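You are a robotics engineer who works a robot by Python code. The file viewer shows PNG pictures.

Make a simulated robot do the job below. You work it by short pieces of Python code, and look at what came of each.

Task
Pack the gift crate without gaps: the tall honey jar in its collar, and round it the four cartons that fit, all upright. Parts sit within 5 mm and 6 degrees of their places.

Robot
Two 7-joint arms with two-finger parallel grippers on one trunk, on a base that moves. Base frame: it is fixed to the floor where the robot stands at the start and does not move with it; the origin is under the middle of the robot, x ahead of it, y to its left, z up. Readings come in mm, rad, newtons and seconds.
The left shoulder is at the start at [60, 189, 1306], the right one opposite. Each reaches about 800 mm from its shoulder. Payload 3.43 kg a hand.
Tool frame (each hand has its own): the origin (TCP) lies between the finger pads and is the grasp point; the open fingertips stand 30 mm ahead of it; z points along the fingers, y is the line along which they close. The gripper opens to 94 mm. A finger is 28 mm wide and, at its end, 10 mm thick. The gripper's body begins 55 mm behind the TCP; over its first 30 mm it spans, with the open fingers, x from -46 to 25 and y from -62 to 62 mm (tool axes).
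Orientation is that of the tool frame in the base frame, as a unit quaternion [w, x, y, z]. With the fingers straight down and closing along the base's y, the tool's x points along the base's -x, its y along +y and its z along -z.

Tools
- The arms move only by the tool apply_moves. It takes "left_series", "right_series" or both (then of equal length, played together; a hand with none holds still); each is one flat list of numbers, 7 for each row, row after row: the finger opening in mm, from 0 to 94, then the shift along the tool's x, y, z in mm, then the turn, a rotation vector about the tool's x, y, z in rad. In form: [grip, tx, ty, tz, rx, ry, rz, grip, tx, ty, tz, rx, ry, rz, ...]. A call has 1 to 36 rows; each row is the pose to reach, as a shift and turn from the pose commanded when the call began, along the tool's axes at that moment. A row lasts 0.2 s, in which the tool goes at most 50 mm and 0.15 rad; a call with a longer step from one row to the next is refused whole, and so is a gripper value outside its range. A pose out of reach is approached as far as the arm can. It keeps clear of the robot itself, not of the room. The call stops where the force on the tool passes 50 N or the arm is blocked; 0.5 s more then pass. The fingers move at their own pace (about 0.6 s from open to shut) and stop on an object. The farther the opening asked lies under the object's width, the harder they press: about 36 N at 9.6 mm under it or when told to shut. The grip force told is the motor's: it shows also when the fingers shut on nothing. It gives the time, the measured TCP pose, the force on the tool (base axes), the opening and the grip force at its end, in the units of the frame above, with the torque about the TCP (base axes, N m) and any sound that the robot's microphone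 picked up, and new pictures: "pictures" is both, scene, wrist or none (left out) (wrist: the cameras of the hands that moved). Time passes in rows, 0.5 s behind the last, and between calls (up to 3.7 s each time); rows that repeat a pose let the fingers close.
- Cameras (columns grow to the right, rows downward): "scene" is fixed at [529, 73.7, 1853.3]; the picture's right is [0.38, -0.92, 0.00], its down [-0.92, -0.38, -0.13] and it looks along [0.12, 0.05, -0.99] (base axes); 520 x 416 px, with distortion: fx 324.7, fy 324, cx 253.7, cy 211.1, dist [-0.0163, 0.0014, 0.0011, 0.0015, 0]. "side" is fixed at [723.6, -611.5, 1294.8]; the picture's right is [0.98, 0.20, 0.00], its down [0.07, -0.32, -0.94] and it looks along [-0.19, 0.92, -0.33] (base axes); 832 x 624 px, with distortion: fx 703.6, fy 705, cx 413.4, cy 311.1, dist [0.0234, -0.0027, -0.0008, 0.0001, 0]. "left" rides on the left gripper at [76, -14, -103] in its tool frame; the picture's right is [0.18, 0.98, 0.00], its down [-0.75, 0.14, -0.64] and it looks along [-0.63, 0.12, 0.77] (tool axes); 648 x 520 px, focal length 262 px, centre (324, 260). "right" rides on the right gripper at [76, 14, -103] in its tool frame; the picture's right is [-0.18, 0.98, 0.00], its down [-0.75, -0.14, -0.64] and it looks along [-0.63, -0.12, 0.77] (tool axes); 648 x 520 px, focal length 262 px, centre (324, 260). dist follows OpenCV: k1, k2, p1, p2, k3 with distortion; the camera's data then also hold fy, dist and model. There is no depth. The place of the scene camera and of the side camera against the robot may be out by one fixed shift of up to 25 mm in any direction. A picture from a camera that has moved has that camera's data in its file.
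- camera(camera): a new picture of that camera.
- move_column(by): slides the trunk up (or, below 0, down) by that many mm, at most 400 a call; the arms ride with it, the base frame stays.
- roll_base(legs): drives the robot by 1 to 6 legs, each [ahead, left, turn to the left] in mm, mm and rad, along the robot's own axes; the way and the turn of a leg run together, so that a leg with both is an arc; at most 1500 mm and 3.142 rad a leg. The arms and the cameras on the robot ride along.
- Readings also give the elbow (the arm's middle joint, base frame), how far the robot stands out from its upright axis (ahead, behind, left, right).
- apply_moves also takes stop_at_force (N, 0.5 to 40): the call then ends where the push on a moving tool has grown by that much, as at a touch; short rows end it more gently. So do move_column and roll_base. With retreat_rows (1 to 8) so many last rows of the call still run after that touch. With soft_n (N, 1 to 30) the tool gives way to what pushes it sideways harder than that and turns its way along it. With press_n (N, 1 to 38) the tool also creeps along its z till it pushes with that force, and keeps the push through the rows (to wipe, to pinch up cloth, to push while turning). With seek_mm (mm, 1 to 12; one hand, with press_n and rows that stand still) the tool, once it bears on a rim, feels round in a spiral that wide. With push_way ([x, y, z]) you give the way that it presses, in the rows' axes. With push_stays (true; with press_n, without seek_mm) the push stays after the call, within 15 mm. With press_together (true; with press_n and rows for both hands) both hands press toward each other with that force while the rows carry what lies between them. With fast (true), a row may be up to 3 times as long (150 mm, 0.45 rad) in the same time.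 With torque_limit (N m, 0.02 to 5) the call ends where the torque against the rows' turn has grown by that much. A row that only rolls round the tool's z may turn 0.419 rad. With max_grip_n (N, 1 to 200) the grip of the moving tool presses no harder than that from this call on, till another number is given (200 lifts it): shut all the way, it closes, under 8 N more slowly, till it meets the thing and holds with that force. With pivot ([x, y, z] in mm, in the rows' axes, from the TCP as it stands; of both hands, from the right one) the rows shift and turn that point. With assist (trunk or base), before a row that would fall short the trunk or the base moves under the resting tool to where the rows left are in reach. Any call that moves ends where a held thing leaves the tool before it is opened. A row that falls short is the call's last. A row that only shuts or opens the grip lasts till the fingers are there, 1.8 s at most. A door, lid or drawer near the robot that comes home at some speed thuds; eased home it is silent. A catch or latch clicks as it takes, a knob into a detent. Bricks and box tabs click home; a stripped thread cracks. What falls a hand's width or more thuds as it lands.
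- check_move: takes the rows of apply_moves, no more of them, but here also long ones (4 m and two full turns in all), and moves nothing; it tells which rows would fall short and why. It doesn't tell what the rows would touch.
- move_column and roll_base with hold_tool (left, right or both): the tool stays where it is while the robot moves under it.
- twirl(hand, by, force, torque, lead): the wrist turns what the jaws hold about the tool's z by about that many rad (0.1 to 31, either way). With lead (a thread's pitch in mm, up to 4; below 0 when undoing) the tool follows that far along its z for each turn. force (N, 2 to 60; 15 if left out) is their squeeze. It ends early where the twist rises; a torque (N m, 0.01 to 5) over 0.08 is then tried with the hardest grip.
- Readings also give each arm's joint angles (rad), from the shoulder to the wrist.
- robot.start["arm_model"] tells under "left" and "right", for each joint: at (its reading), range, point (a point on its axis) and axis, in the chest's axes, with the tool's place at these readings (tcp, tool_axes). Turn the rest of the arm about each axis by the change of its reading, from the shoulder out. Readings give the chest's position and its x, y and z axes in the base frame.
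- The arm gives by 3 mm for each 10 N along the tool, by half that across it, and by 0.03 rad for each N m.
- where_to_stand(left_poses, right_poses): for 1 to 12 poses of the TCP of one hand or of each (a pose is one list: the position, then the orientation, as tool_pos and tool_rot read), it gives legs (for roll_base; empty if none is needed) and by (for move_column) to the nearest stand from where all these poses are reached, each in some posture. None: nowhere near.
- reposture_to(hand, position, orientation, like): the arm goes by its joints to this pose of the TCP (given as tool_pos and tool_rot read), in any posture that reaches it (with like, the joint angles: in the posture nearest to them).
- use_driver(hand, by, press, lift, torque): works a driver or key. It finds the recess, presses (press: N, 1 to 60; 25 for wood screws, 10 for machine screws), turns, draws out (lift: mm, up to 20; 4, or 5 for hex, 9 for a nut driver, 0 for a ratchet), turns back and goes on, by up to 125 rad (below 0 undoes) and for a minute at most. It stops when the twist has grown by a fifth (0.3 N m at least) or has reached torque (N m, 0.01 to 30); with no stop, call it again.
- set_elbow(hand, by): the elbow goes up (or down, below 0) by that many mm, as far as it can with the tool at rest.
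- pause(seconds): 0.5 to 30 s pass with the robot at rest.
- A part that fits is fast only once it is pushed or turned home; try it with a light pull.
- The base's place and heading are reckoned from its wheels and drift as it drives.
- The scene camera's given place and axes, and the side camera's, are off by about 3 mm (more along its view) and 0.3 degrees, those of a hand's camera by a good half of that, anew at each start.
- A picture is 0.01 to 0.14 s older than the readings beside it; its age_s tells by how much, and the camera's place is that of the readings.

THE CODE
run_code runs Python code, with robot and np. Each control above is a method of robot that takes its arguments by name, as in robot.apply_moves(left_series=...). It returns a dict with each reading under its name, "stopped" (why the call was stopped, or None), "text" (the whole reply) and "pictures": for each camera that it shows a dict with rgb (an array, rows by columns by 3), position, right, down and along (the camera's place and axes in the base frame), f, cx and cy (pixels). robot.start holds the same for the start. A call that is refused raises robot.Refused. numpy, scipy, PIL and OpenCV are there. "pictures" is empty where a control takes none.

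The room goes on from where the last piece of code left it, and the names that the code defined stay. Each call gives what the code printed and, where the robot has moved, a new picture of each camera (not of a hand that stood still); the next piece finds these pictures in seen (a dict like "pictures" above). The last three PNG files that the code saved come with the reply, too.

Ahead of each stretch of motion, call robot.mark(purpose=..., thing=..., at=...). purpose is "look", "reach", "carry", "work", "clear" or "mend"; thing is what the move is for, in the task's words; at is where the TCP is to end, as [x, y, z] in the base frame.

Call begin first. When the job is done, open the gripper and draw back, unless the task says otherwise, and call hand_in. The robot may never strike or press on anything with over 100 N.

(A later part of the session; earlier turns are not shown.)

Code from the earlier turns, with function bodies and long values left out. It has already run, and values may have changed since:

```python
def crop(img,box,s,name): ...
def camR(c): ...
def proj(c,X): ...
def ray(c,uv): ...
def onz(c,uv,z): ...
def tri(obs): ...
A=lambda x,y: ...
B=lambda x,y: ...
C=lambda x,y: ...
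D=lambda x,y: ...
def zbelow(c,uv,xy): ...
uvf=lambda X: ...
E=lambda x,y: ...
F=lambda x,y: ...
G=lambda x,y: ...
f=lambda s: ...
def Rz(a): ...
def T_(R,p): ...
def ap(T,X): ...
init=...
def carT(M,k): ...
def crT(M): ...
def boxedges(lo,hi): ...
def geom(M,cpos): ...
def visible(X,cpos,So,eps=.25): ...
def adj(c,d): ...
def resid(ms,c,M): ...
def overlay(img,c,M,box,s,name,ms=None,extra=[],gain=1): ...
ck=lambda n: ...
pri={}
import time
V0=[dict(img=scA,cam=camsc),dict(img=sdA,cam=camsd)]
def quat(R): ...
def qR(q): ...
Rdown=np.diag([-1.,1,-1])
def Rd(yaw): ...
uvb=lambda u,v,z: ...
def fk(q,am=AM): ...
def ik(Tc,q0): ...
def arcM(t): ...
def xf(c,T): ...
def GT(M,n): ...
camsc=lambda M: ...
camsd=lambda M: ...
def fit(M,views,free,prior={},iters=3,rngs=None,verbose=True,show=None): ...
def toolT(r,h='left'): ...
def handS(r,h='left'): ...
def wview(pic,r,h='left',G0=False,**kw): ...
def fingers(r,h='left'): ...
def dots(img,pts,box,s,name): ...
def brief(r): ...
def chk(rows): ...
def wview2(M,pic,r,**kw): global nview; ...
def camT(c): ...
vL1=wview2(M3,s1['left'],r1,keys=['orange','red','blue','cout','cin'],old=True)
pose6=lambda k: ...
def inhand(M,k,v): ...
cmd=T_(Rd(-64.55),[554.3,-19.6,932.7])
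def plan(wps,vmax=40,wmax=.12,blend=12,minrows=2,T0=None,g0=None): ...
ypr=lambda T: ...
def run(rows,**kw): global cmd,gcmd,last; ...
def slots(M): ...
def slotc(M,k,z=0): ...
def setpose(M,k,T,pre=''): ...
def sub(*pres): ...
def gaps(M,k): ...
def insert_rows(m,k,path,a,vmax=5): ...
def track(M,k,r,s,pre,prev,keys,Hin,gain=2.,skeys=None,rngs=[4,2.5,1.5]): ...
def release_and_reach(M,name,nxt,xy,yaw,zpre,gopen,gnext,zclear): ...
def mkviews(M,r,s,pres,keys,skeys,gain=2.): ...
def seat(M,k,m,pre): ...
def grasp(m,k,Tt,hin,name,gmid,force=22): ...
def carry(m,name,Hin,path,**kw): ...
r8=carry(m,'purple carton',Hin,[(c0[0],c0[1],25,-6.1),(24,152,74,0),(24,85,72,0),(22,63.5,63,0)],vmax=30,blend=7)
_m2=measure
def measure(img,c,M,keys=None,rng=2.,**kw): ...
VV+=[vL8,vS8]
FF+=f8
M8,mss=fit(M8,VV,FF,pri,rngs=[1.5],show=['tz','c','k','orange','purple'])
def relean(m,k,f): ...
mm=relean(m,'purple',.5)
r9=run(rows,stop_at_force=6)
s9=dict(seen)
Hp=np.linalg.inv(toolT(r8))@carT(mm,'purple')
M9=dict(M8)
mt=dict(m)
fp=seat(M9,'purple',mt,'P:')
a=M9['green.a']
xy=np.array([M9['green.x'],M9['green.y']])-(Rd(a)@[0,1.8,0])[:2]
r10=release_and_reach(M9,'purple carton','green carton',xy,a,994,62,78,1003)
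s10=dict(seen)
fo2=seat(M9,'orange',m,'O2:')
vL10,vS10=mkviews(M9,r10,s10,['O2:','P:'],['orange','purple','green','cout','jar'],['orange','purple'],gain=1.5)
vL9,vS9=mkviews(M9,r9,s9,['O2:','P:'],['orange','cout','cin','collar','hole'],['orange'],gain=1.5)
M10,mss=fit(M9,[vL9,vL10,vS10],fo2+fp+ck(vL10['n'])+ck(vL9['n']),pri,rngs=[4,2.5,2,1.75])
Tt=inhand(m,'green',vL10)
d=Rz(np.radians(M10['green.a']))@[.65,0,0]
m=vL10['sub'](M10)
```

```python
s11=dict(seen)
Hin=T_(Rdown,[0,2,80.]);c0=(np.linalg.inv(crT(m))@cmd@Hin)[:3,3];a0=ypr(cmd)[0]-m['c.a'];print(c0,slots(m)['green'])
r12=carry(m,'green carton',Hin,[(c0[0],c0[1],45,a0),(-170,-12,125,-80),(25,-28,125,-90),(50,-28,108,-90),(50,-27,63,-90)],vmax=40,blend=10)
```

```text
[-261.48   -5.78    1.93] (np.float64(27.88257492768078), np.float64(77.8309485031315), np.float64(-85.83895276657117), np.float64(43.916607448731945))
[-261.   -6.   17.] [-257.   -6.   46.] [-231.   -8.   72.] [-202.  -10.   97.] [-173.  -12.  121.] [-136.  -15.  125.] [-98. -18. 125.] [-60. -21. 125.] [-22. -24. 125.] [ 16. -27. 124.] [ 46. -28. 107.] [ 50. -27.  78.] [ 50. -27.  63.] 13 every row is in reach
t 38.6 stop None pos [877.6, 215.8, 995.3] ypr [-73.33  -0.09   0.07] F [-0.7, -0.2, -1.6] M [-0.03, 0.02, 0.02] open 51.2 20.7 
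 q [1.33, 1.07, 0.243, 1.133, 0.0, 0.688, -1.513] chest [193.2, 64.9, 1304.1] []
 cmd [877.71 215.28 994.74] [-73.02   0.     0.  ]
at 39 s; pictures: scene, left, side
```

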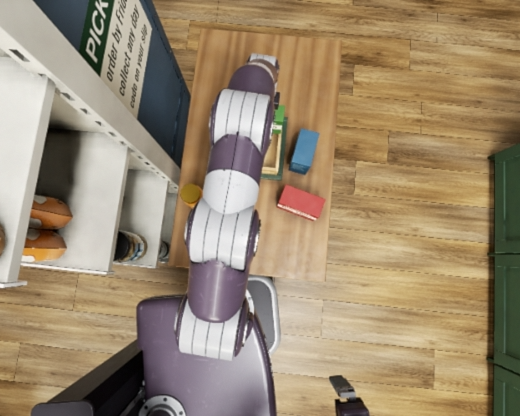

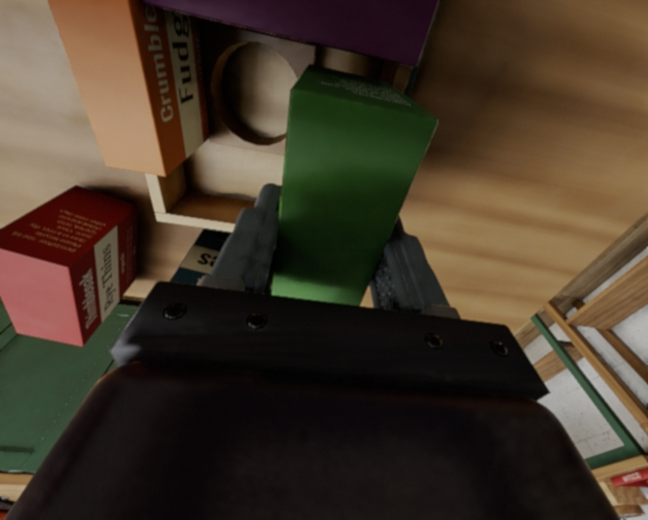

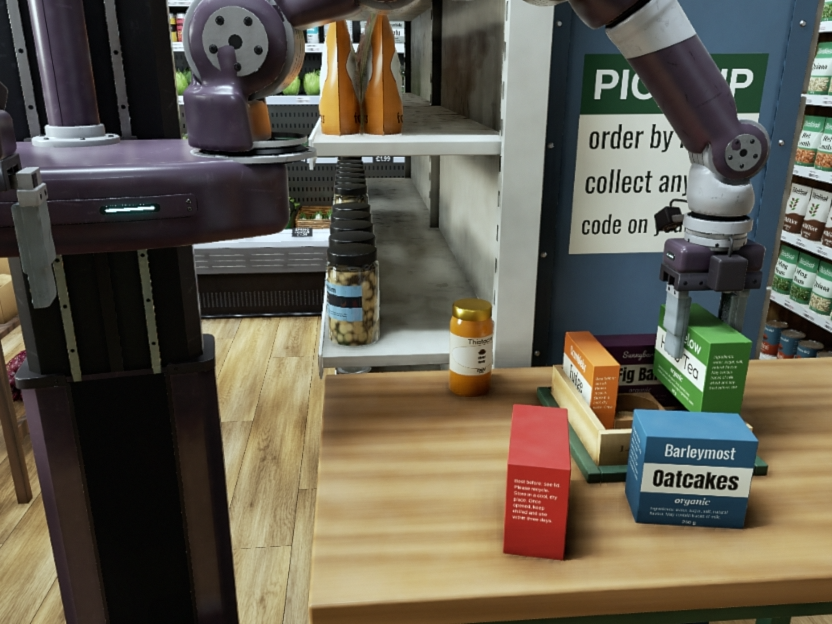

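```python
s12=dict(seen)
M12,m,vL12,vS12,f12,mss=track(M10,'green',r12,s12,'s12:',['O2:','P:'],['orange','red','cout','cin','collar','hole','purple','green'],Hin,gain=2.,rngs=[4,2.5,2,1.75])
gaps(m,'green');inhand(m,'green',vL12)
vL10['keys']=['orange','purple','green','cout'];mk=np.zeros((520,648),bool);mk[40:92,290:420]=True;vL10['mask']=mk
vS12['keys']=['green','jar','lid']
VV+=[vL9,vL10,vS10,vL12,vS12];FF+=fo2+fp+ck(vL10['n'])+ck(vL9['n'])+f12
t0=time.time();M12,mss=fit(M12,VV,FF,pri,rngs=[1.5],show=['tz','c','k','green','j']);print(time.time()-t0)
m=vL12['sub'](M12);gaps(m,'purple');gaps(m,'green');inhand(m,'green',vL12)
overlay(vL12['img'],vL12['cam'](M12),m,(0,0,460,350),3,'a.png',mss[-2],extra=vL12['extra'])
overlay(vS12['img'],camsd(M12),m,(560,280,780,450),6,'b.png',mss[-1],extra=vS12['extra'])
```

```text
[(514, 0.39), (155, 0.23)]
s12:green.x=879.03(0.22)  s12:green.y=216.52(0.33)  s12:green.z=61.03(0.14)  s12:green.a=-73.04(0.11)  s12:green.rx=0.69(0.18)  s12:green.ry=0.39(0.16)  n11.0=0.26(0.15)  n11.1=-0.02(0.18)  n11.2=-1.31(0.15)  n11.3=0.02(0.05)  n11.4=-0.11(0.04)  n11.5=0.26(0.04)
green bottom u- [-2.05 -2.02] u+ [4.45 4.41] v- [-3.17 -3.15] v+ [7.34 7.32] z 61.0
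green top u- [-3.17 -3.13] u+ [5.57 5.53] v- [-3.8  -3.78] v+ [7.97 7.95] z 153.5
  centre [ 49.62 -26.21  61.03] slot [ 52.86 -20.96] yaw -0.02 lean uv deg [-0.69 -0.39]
in hand [-0.44  1.28 83.55] [-0.01  0.52 -0.7 ] tool est [877.63 216.75 996.32]
[(463, 0.16), (1399, 0.22), (477, 0.18), (528, 0.24), (268, 0.25), (142, 0.23), (651, 0.23), (121, 0.18), (522, 0.22), (71, 0.27), (626, 0.17), (110, 0.26), (458, 0.17), (141, 0.28), (325, 0.19), (277, 0.36), (215, 0.19), (654, 0.27), (231, 0.24)]
tz=851.64(1.63)  green.x=575.79(0.57)  green.y=144.30(0.57)  green.a=-47.71(0.12)  green.L=126.28(0.29)  green.W=47.23(0.12)  green.H=92.59(0.22)  c.x=823.93(0.63)  c.y=226.84(0.59)  c.a=16.93(0.09)  c.U=155.77(0.30)  c.V=171.80(0.33)  c.w=9.16(0.04)  c.H=51.51(0.17)  c.f=7.67(0.18)  k.u=-8.12(0.09)  k.v=8.02(0.07)  k.U=72.06(0.21)  k.V=71.81(0.16)  k.H=30.61(0.19)  k.r=31.29(0.09)  j.x=599.28(0.58)  j.y=308.56(1.57)  j.H=124.90(0.63)  j.rl=26.53(0.28)  j.r=29.89(0.17)
28.16987109184265
purple bottom u- [1.53 1.8 ] u+ [2.01 1.74] v- [1.73 2.55] v+ [1.02 0.2 ] z 7.8
purple top u- [1.53 1.8 ] u+ [2.01 1.74] v- [1.73 2.55] v+ [1.02 0.2 ] z 96.4
  centre [16.76 65.68  7.84] slot [16.87 64.91] yaw 0.4 lean uv deg [0. 0.]
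green bottom u- [-2.25 -1.73] u+ [5.   4.48] v- [-4.02 -3.82] v+ [7.57 7.37] z 61.1
green top u- [-3.59 -3.07] u+ [6.35 5.83] v- [-4.76 -4.56] v+ [8.31 8.11] z 153.7
  centre [ 49.53 -26.68  61.15] slot [ 52.89 -20.99] yaw -0.24 lean uv deg [-0.83 -0.46]
in hand [-0.78  1.14 83.52] [ 0.18  0.51 -0.79] tool est [877.69 216.2  996.3 ]
at 39 s; pictures: a.png, b.png
```

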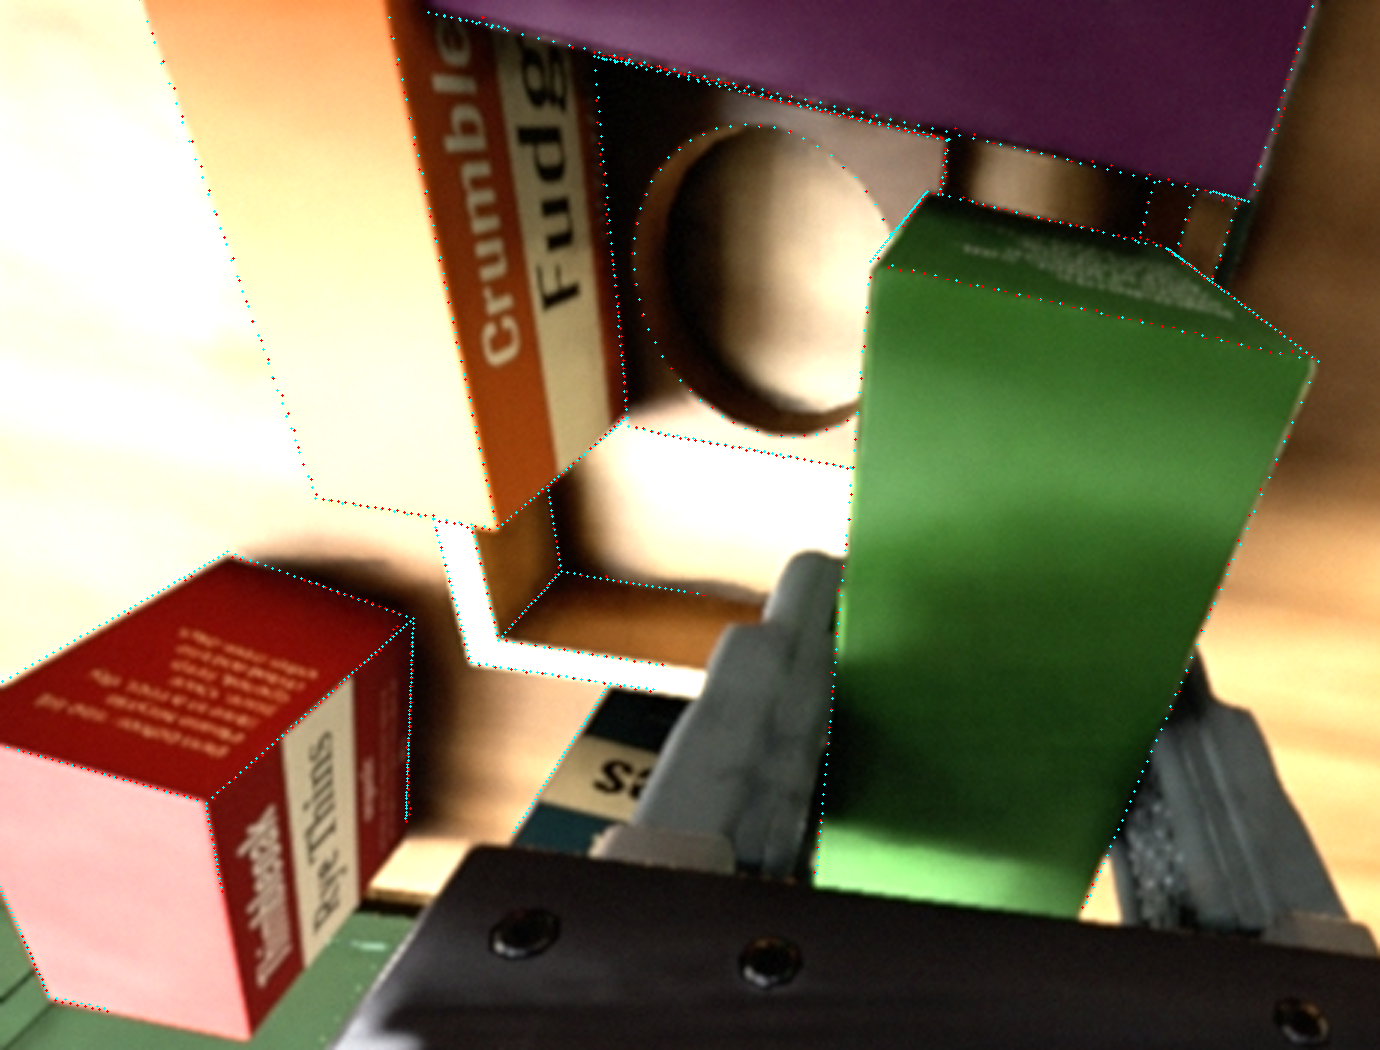

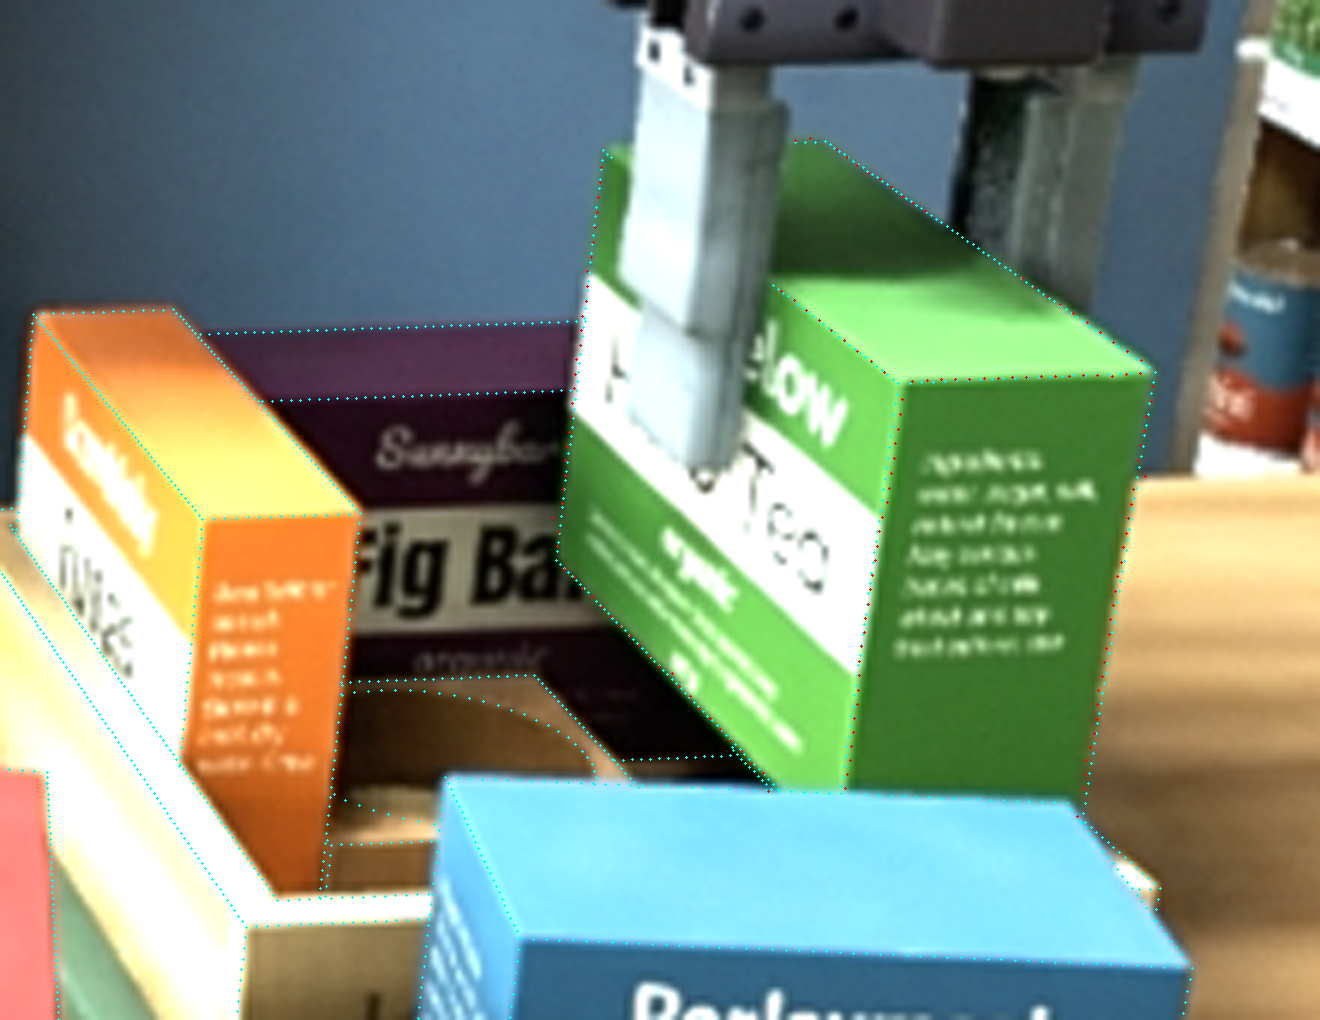

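```python
rows,pe=insert_rows(m,'green',[(51.3,-19.7,57.5),(51.5,-19.7,47),(53.0,-20.4,38),(53.1,-20.6,5.)],-90)
robot.mark(purpose='carry',thing='green carton',at=[float(x) for x in pe])
r13=run(rows,stop_at_force=6)
```

```text
t 41.7 stop None pos [880.4, 223.6, 941.6] ypr [-72.85  -0.36  -0.3 ] F [-0.4, -1.3, 3.8] M [0.06, -0.04, -0.01] open 51.2 20.7 
 q [1.347, 1.251, 0.22, 0.99, 0.014, 0.686, -1.532] chest [192.3, 64.7, 1305.2] []
 cmd [880.3  223.11 938.6 ] [-72.78  -0.46  -0.83]
at 42 s; pictures: scene, left, side
```

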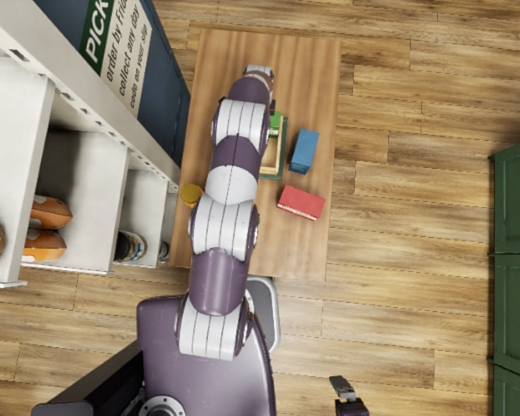

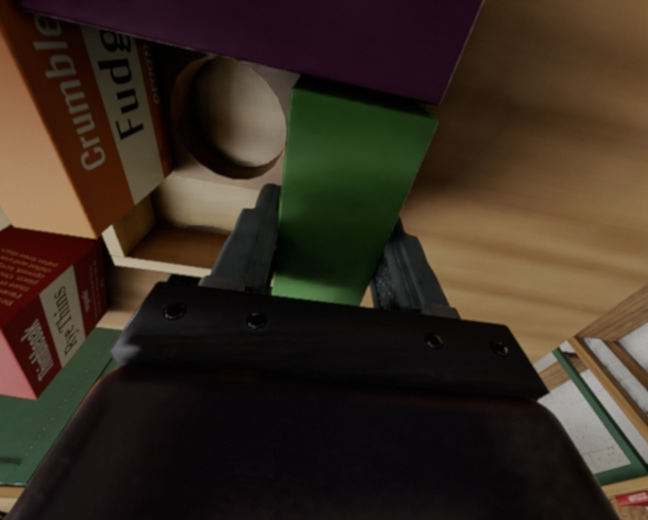

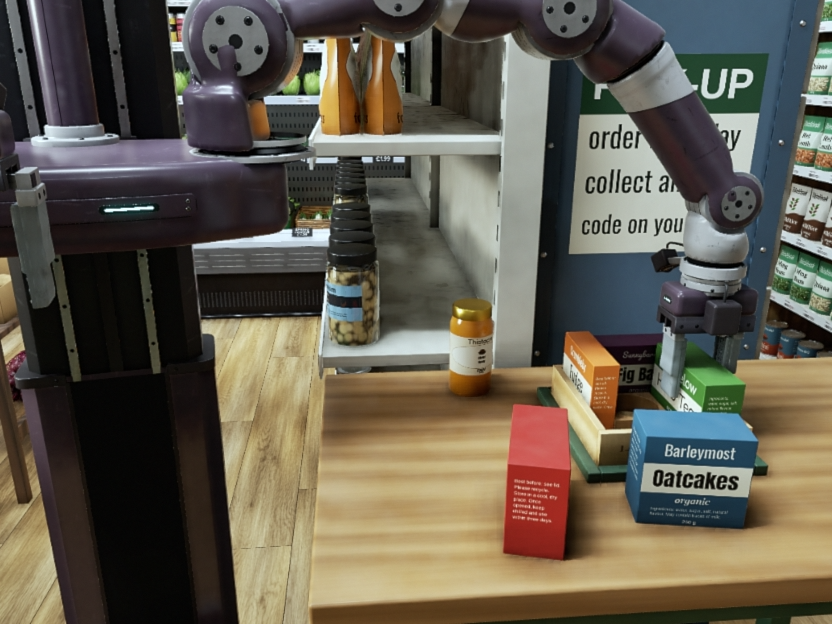

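```python
s13=dict(seen);Hg=np.linalg.inv(toolT(r12))@carT(m,'green')
M13=dict(M12);mt=dict(m);setpose(mt,'green',toolT(r13)@Hg);gaps(mt,'green');fg=seat(M13,'green',mt,'Gr:')
a=M13['blue.a'];xy=np.array([M13['blue.x'],M13['blue.y']])-(Rd(a)@[5,1.8,0])[:2]
r14=release_and_reach(M13,'green carton','blue carton',xy,a,999,68,86,1002)
```

```text
green bottom u- [2.17 2.7 ] u+ [0.58 0.05] v- [2.24 2.44] v+ [1.3 1.1] z 7.4
green top u- [1.42 1.96] u+ [1.33 0.8 ] v- [1.93 2.13] v+ [1.61 1.41] z 100.0
  centre [ 53.95 -20.42   7.44] slot [ 52.89 -20.99] yaw 0.24 lean uv deg [-0.46 -0.19]
t 44.1 stop None pos [878.4, 222.1, 1002.3] ypr [-72.75  -0.34  -0.46] F [-0.1, 0.1, 0.0] M [0.02, 0.0, -0.03] open 68.2 0.0 
 q [1.347, 1.075, 0.23, 1.107, 0.012, 0.735, -1.529] chest [193.4, 64.8, 1304.6] []
 cmd [ 880.3   223.11 1002.  ] [-72.78  -0.46  -0.83]
13 every row is in reach
t 47.1 stop None pos [856.5, 61.4, 999.1] ypr [ 7.   -0.13  0.22] F [0.5, -0.2, -0.9] M [0.02, 0.0, -0.01] open 84.9 0.0 
 q [1.016, 0.937, 0.335, 1.281, -0.007, 0.585, 0.208] chest [193.7, 66.4, 1304.4] []
 cmd [856.3   61.77 999.  ] [6.99 0.   0.  ]
at 47 s; pictures: scene, left, side
```

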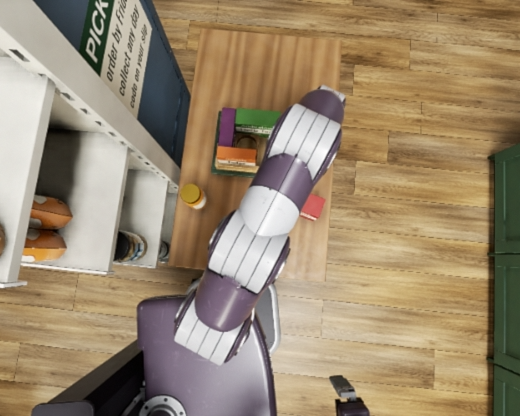

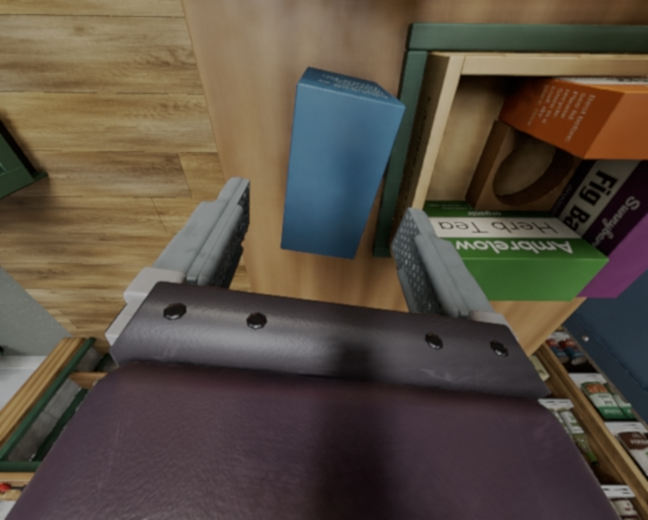

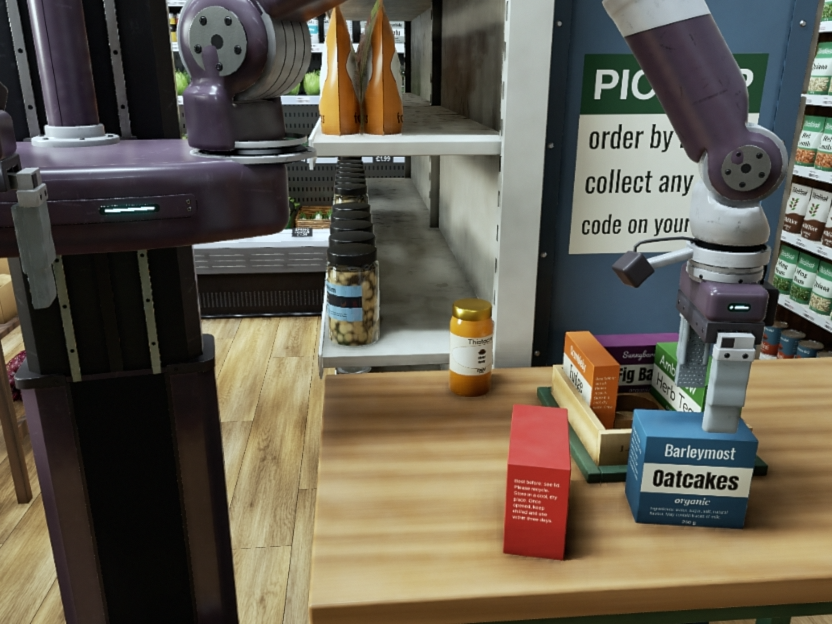

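```python
s14=dict(seen);PRE=['O2:','P:','Gr:']
vL14,vS14=mkviews(M13,r14,s14,PRE,['orange','purple','green','cout','cin','collar','hole','blue'],['orange','purple','green'],gain=1.5)
M14,mss=fit(M13,[vL14,vS14],fg+ck(vL14['n']),pri,rngs=[4,2.5,2])
M14,mss=fit(M14,V0+[vL1,vL14,vS14],fg+ck(vL14['n'])+['blue.'+n for n in 'xyaLWH'],pri,rngs=[2,1.75])
m=vL14['sub'](M14);gaps(m,'orange');gaps(m,'green');Tt=inhand(m,'blue',vL14);print(np.array(slots(m)['blue']))
overlay(vL14['img'],vL14['cam'](M14),m,(220,0,648,330),3,'a.png',mss[-2],extra=vL14['extra'])
```

```text
[(546, 0.19), (208, 0.29)]
Gr:green.x=879.54(0.32)  Gr:green.y=223.40(1.13)  Gr:green.z=8.07(0.65)  Gr:green.a=-72.78(0.23)  n12.0=0.70(0.15)  n12.1=-0.42(0.18)  n12.2=0.52(0.14)  n12.3=0.08(0.06)  n12.4=0.02(0.04)  n12.5=0.18(0.03)
[(465, 0.17), (1401, 0.22), (477, 0.18), (539, 0.18), (208, 0.29)]
Gr:green.x=879.56(0.32)  Gr:green.y=223.47(1.14)  Gr:green.z=8.04(0.66)  Gr:green.a=-72.82(0.23)  n12.0=0.56(0.18)  n12.1=-0.41(0.21)  n12.2=0.45(0.19)  n12.3=0.07(0.06)  n12.4=0.01(0.04)  n12.5=0.17(0.04)  blue.x=851.10(0.08)  blue.y=62.79(0.08)  blue.a=7.01(0.08)  blue.L=103.05(0.14)  blue.W=55.54(0.11)  blue.H=98.23(0.11)
orange bottom u- [1.55 1.68] u+ [0.6  0.46] v- [1.71 1.75] v+ [0.16 0.12] z 7.6
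orange top u- [1.55 1.68] u+ [0.6  0.46] v- [1.71 1.75] v+ [0.16 0.12] z 102.1
  centre [-60.47  29.81   7.58] slot [-61.02  29.01] yaw 0.07 lean uv deg [0. 0.]
green bottom u- [0.45 1.  ] u+ [2.3  1.76] v- [3.24 3.44] v+ [0.31 0.11] z 8.0
green top u- [0.45 1.  ] u+ [2.3  1.76] v- [3.24 3.44] v+ [0.31 0.11] z 100.6
  centre [ 52.24 -19.42   8.04] slot [ 52.89 -20.99] yaw 0.25 lean uv deg [0. 0.]
in hand [  5.77   1.2  146.93] [0.11 0.22 0.12] tool est [856.45  61.93 998.59]
[-77.88  27.9  -85.9  -27.88]
at 47 s; pictures: a.png
```

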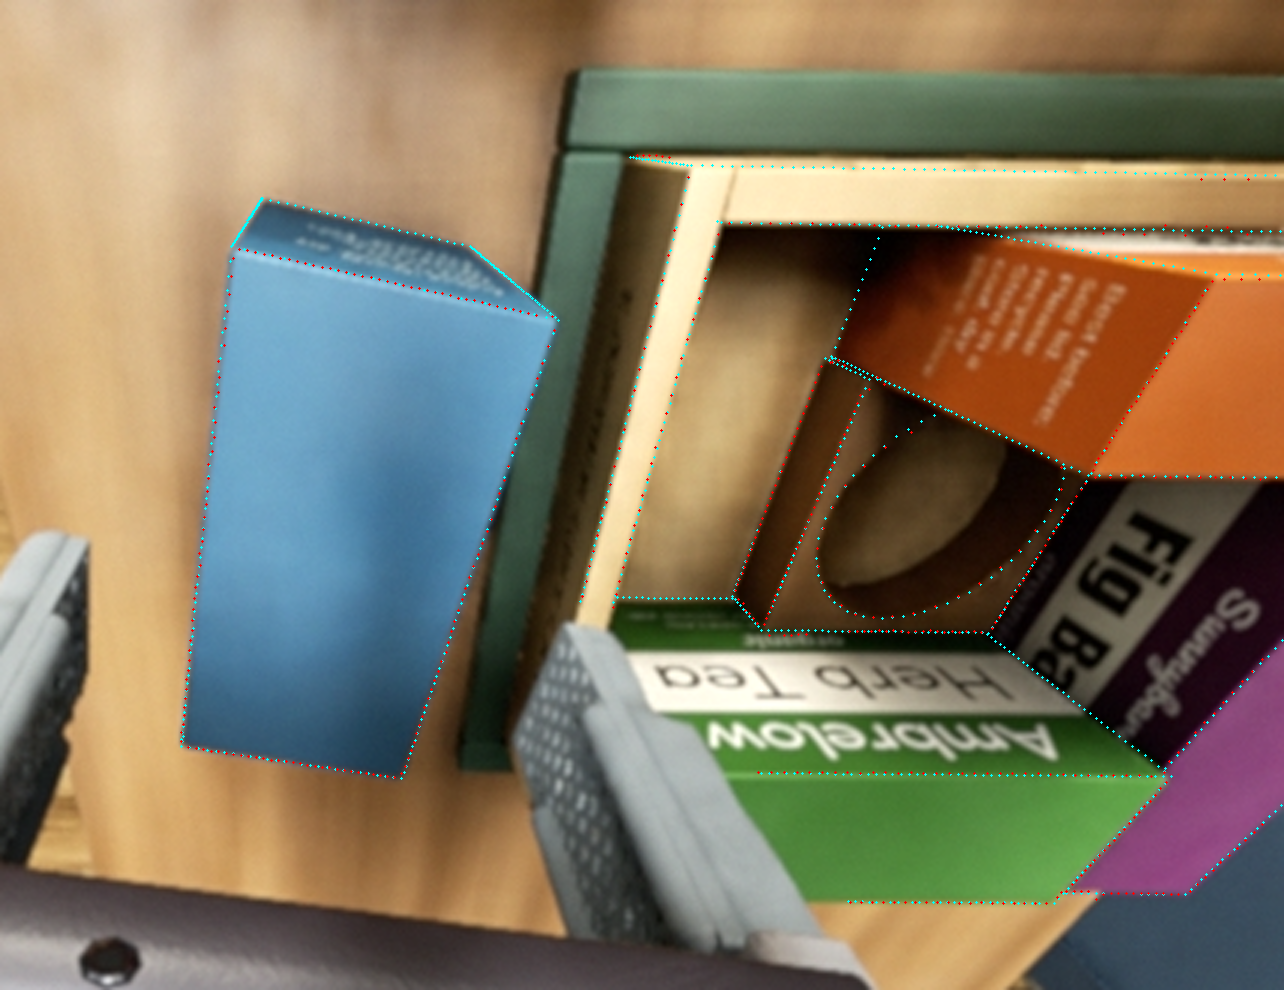

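```python
r15=grasp(m,'blue',Tt,[5,1.5,81],'blue carton',80)
```

```text
[ 0.    0.46 -0.14 65.95  0.    0.    0.  ]
t 49.2 stop None pos [854.8, 61.0, 934.7] ypr [ 6.88 -0.01  0.11] F [-0.4, 1.0, 0.8] M [-0.02, 0.17, -0.06] open 59.7 17.6 
 q [1.016, 1.115, 0.346, 1.162, -0.002, 0.518, 0.201] chest [193.3, 66.8, 1304.4] []
 cmd [855.86  61.58 933.05] [ 6.88  0.22 -0.12]
at 49 s; pictures: scene, left, side
```

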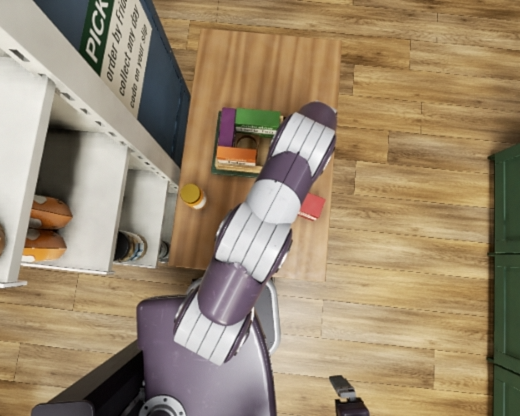

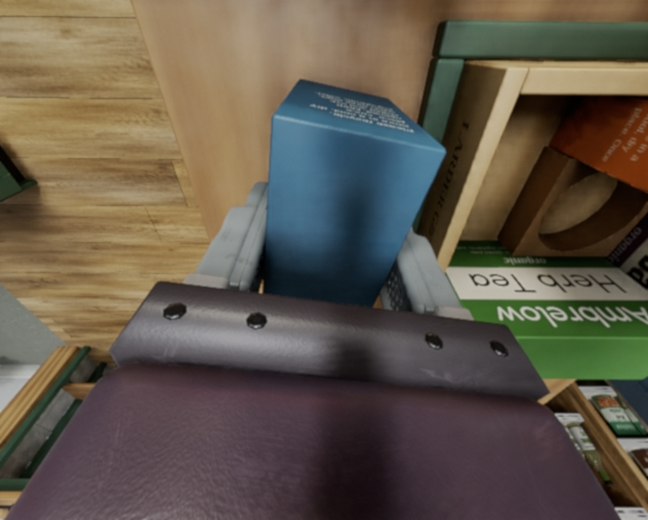

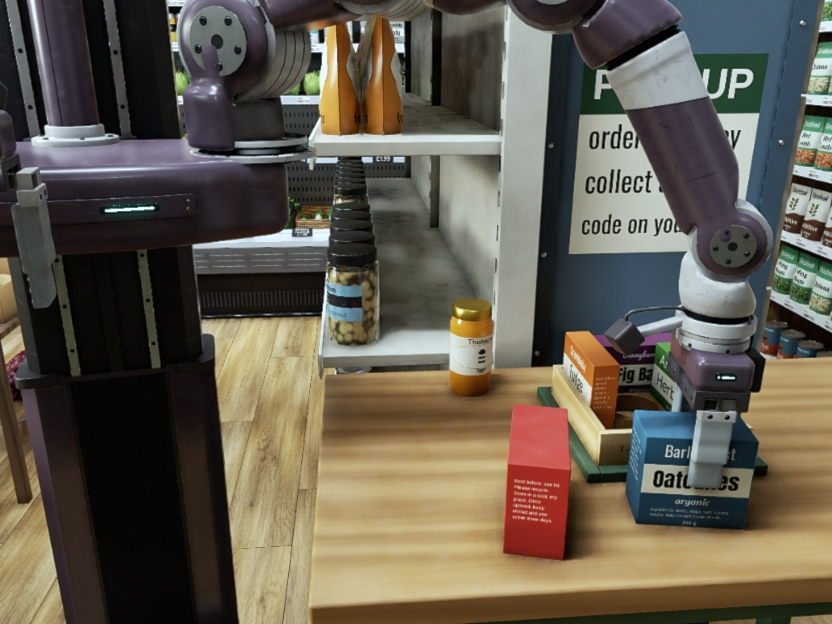

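```python
s15=dict(seen)
Hin=T_(Rdown,[4.7,1.8,82.]);c0=(np.linalg.inv(crT(m))@cmd@Hin)[:3,3];a0=ypr(cmd)[0]-m['c.a'];print(c0)
r16=carry(m,'blue carton',Hin,[(c0[0],c0[1],25,a0),(-34,-155,74,0),(-34,-85,72,0),(-31,-62,63,0)],vmax=30,blend=7)
```

```text
[ -22.23 -164.92   -0.57]
[ -22. -165.   10.] [ -24. -164.   31.] [ -30. -158.   57.] [ -34. -146.   73.] [ -34. -119.   73.] [-34. -92.  72.] [-32. -72.  67.] [-31. -62.  63.] 8 every row is in reach
t 51.3 stop None pos [816.7, 159.1, 998.1] ypr [16.8  -0.23 -0.03] F [-0.3, -0.4, -3.2] M [-0.01, 0.01, 0.03] open 59.8 21.0 
 q [1.237, 0.827, 0.426, 1.419, 0.0, 0.463, 0.154] chest [192.8, 64.4, 1305.1] []
 cmd [817.34 158.14 996.64] [16.93  0.    0.  ]
at 51 s; pictures: scene, left, side
```

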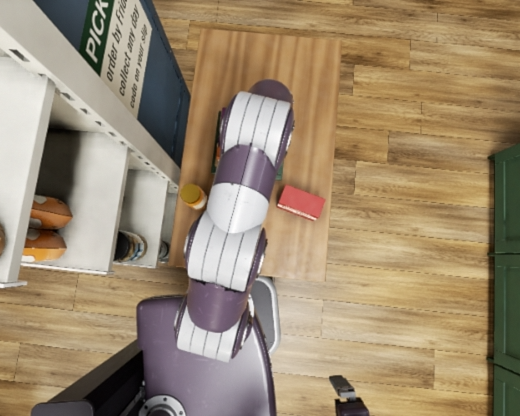

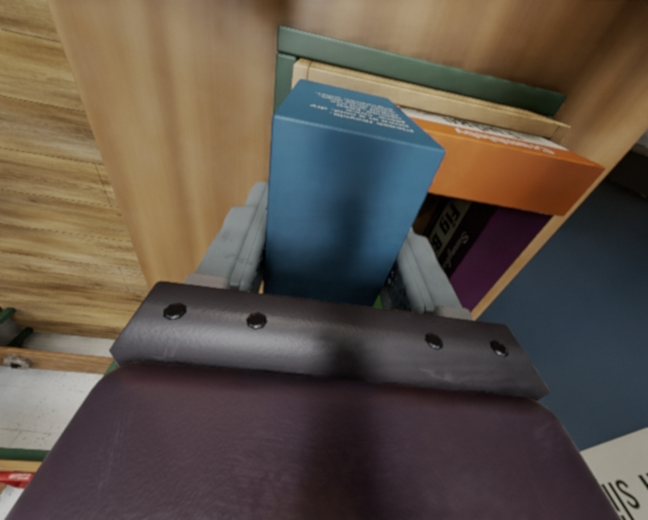

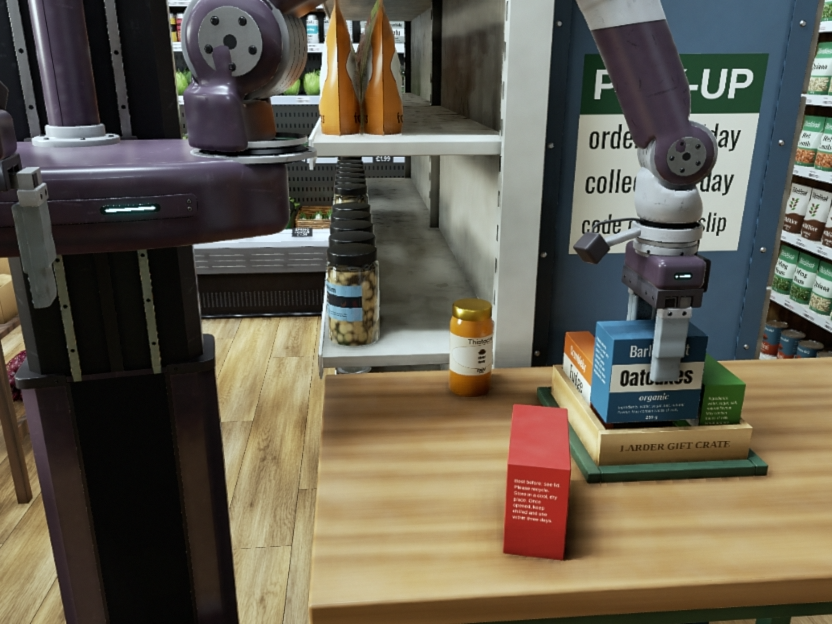

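```python
s16=dict(seen)
M16,m,vL16,vS16,f16,mss=track(M14,'blue',r16,s16,'s16:',PRE,['orange','cout','cin','purple','blue'],Hin,gain=1.5,rngs=[4,2.5,2,1.75])
gaps(m,'blue');inhand(m,'blue',vL16)
vS16['keys']=['blue','green','cout','cin']
M16,mss=fit(M16,[vL14,vS14,vL16,vS16],f16+fg+ck(vL14['n']),pri,rngs=[1.5,1.5])
m=vL16['sub'](M16);gaps(m,'green');gaps(m,'blue');inhand(m,'blue',vL16)
overlay(vL16['img'],vL16['cam'](M16),m,(230,10,630,330),3,'a.png',mss[-2],extra=vL16['extra'])
overlay(vS16['img'],camsd(M16),m,(545,300,780,490),6,'b.png',mss[-1],extra=vS16['extra'],gain=.85)
```

```text
[(297, 0.31), (196, 0.29)]
s16:blue.x=814.58(0.16)  s16:blue.y=157.36(0.47)  s16:blue.z=63.07(0.17)  s16:blue.a=17.02(0.11)  s16:blue.rx=-0.57(0.23)  s16:blue.ry=-0.62(0.13)  n13.0=0.40(0.34)  n13.1=-0.06(0.24)  n13.2=-0.56(0.26)  n13.3=0.18(0.08)  n13.4=-0.06(0.06)  n13.5=0.23(0.06)
blue bottom u- [-2.86 -2.77] u+ [5.6  5.51] v- [-5.69 -5.53] v+ [8.18 8.01] z 63.1
blue top u- [-3.93 -3.84] u+ [6.67 6.58] v- [-4.71 -4.55] v+ [7.2  7.03] z 161.3
  centre [-29.17 -63.74  63.07] slot [-24.99 -56.89] yaw 0.09 lean uv deg [-0.62  0.57]
in hand [ 2.97 -1.37 84.  ] [-0.01 -0.2   0.47] tool est [816.38 159.5  998.72]
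[(706, 0.21), (208, 0.29), (435, 0.38), (439, 0.29)]
s16:blue.x=814.40(0.09)  s16:blue.y=156.86(0.30)  s16:blue.z=63.15(0.17)  s16:blue.a=16.86(0.09)  s16:blue.rx=-0.71(0.15)  s16:blue.ry=-0.49(0.08)  n13.0=0.28(0.31)  n13.1=-0.01(0.23)  n13.2=-0.79(0.24)  n13.3=0.16(0.07)  n13.4=-0.03(0.06)  n13.5=0.08(0.06)  Gr:green.x=880.51(0.19)  Gr:green.y=224.39(0.75)  Gr:green.z=7.34(0.41)  Gr:green.a=-72.23(0.11)  n12.0=0.53(0.14)  n12.1=-0.22(0.15)  n12.2=0.37(0.13)  n12.3=0.02(0.04)  n12.4=0.00(0.04)  n12.5=0.19(0.03)
green bottom u- [0.98 2.83] u+ [ 1.78 -0.07] v- [3.6  4.29] v+ [-0.04 -0.74] z 7.3
green top u- [0.98 2.83] u+ [ 1.78 -0.07] v- [3.6  4.29] v+ [-0.04 -0.74] z 99.9
  centre [ 53.42 -18.82   7.34] slot [ 52.89 -20.99] yaw 0.84 lean uv deg [0. 0.]
blue bottom u- [-3.17 -3.09] u+ [5.9  5.83] v- [-6.1  -5.98] v+ [8.59 8.46] z 63.2
blue top u- [-4.   -3.93] u+ [6.74 6.67] v- [-4.89 -4.77] v+ [7.38 7.25] z 161.4
  centre [-29.49 -64.18  63.15] slot [-24.99 -56.89] yaw -0.07 lean uv deg [-0.49  0.71]
in hand [ 3.13 -1.73 84.1 ] [ 0.01 -0.1   0.68] tool est [816.33 159.3  998.91]
at 51 s; pictures: a.png, b.png
```

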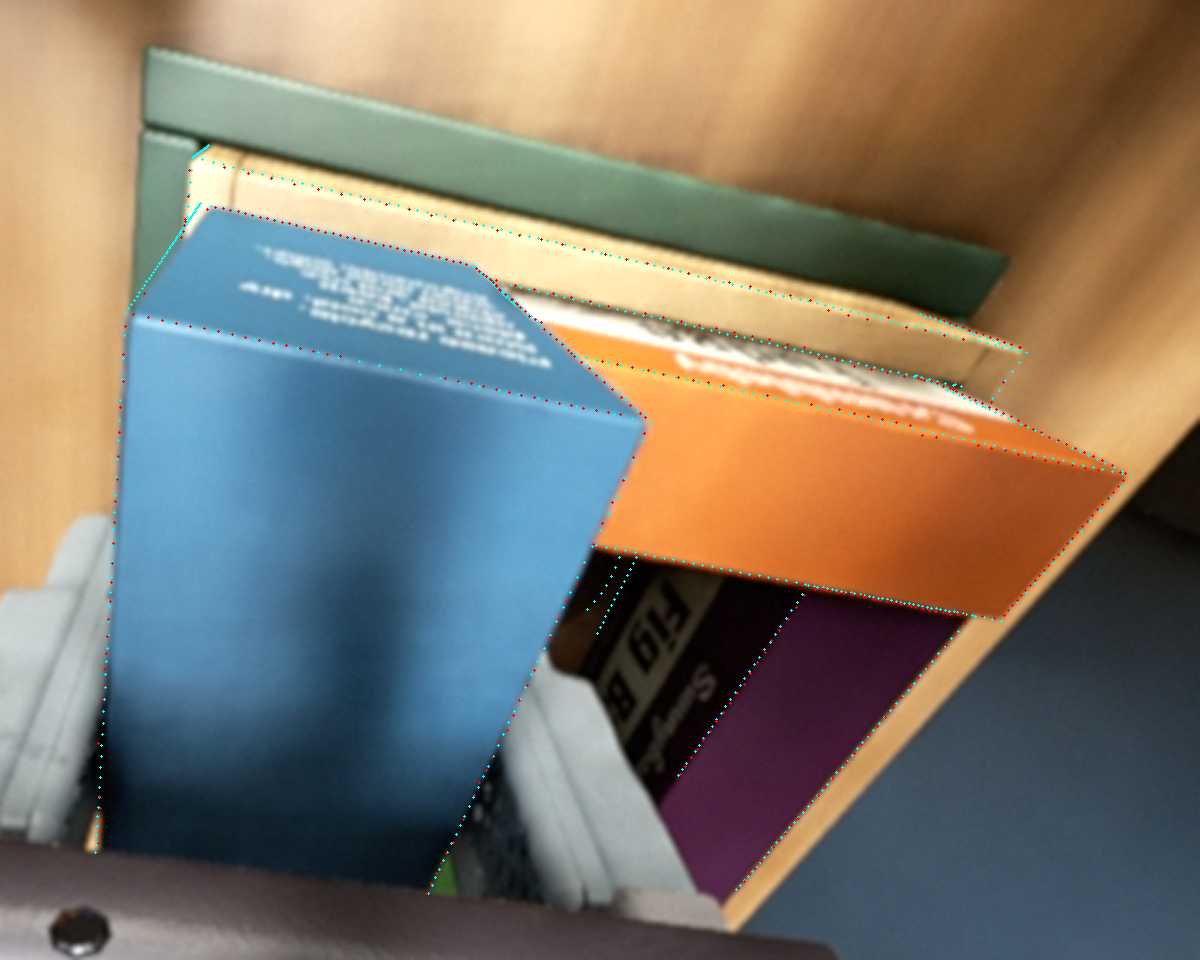

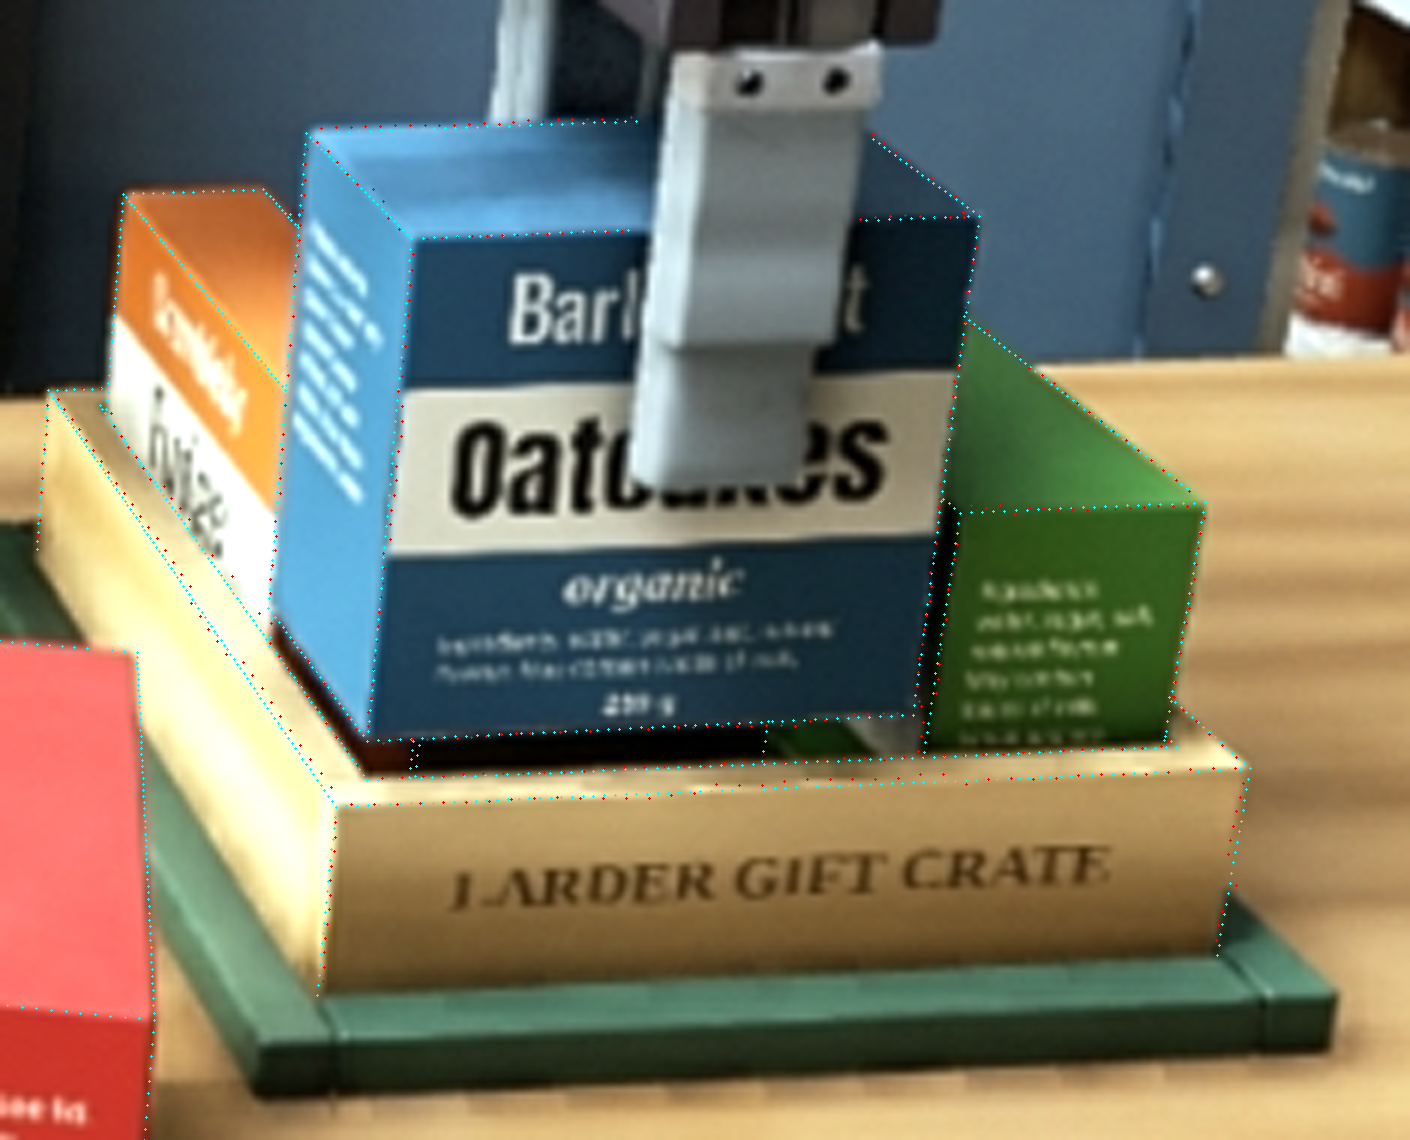

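```python
def measure(img,c,M,keys=None,rng=2.,**kw):
    ms=_m2(img,c,M,keys,rng,**kw)
    if 'dist' in c or rng<=1.5: return ms
    return [m for m in ms if not(m[0] in init and m[1]%3==2)]
vS16['old']=True
Mx=dict(M16);Mx['blue.W']=54.8;setpose(Mx,'blue',toolT(r16)@T_(Rdown,[3.3,.8,83.6]),'s16:')
Mx,mss=fit(Mx,[vL16,vS16],f16+['blue.W','blue.L','blue.H'],pri,rngs=[3.5,2.5,2,1.5])
mx=vL16['sub'](Mx);gaps(mx,'blue');inhand(mx,'blue',vL16)
overlay(vL16['img'],vL16['cam'](Mx),mx,(245,50,465,315),5,'a.png',mss[-2],extra=vL16['extra'])
vL15,vS15=mkviews(Mx,r15,s15,PRE+['s15:'],['orange','green','cout','cin','collar','hole','blue'],['blue'],gain=1.5)
setpose(Mx,'blue',carT(Mx,'blue'),'s15:');vS15['old']=True
My,mss=fit(Mx,[vL15,vS15],['s15:'+k for k in pose6('blue')]+ck(vL15['n'])+['blue.W','blue.L','blue.H'],pri,rngs=[4,3,2,1.5]);inhand(vL15['sub'](My),'blue',vL15)
overlay(vL15['img'],vL15['cam'](My),vL15['sub'](My),(245,20,645,380),3,'b.png',mss[0],extra=vL15['extra'])
```

```text
[(441, 0.35), (442, 0.25)]
s16:blue.x=814.42(0.11)  s16:blue.y=158.35(0.30)  s16:blue.z=62.33(0.23)  s16:blue.a=17.05(0.10)  s16:blue.rx=0.30(0.16)  s16:blue.ry=-0.69(0.08)  n13.0=-0.12(0.38)  n13.1=-0.37(0.27)  n13.2=-0.18(0.28)  n13.3=0.21(0.07)  n13.4=-0.19(0.09)  n13.5=0.05(0.07)  blue.W=54.55(0.22)  blue.L=103.28(0.21)  blue.H=99.57(0.26)
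blue bottom u- [-2.84 -2.73] u+ [5.36 5.25] v- [-4.24 -4.02] v+ [7.71 7.49] z 62.3
blue top u- [-4.04 -3.92] u+ [6.56 6.44] v- [-4.76 -4.55] v+ [8.23 8.02] z 161.9
  centre [-29.03 -62.76  62.33] slot [-24.99 -56.89] yaw 0.12 lean uv deg [-0.69 -0.3 ]
in hand [ 2.91 -0.51 84.3 ] [-0.09 -0.28 -0.19] tool est [816.53 159.35 998.28]
[(485, 0.28), (216, 0.23)]
s15:blue.x=851.22(0.12)  s15:blue.y=61.47(0.23)  s15:blue.z=-0.16(0.20)  s15:blue.a=7.02(0.09)  s15:blue.rx=0.51(0.13)  s15:blue.ry=-0.11(0.08)  n14.0=-0.65(0.16)  n14.1=-0.28(0.25)  n14.2=-0.64(0.22)  n14.3=-0.11(0.07)  n14.4=-0.00(0.05)  n14.5=0.12(0.05)  blue.W=54.86(0.19)  blue.L=102.62(0.18)  blue.H=99.02(0.25)
in hand [ 2.68  1.67 83.4 ] [-0.05 -0.19 -0.48] tool est [854.22  60.12 934.87]
at 51 s; pictures: a.png, b.png
```

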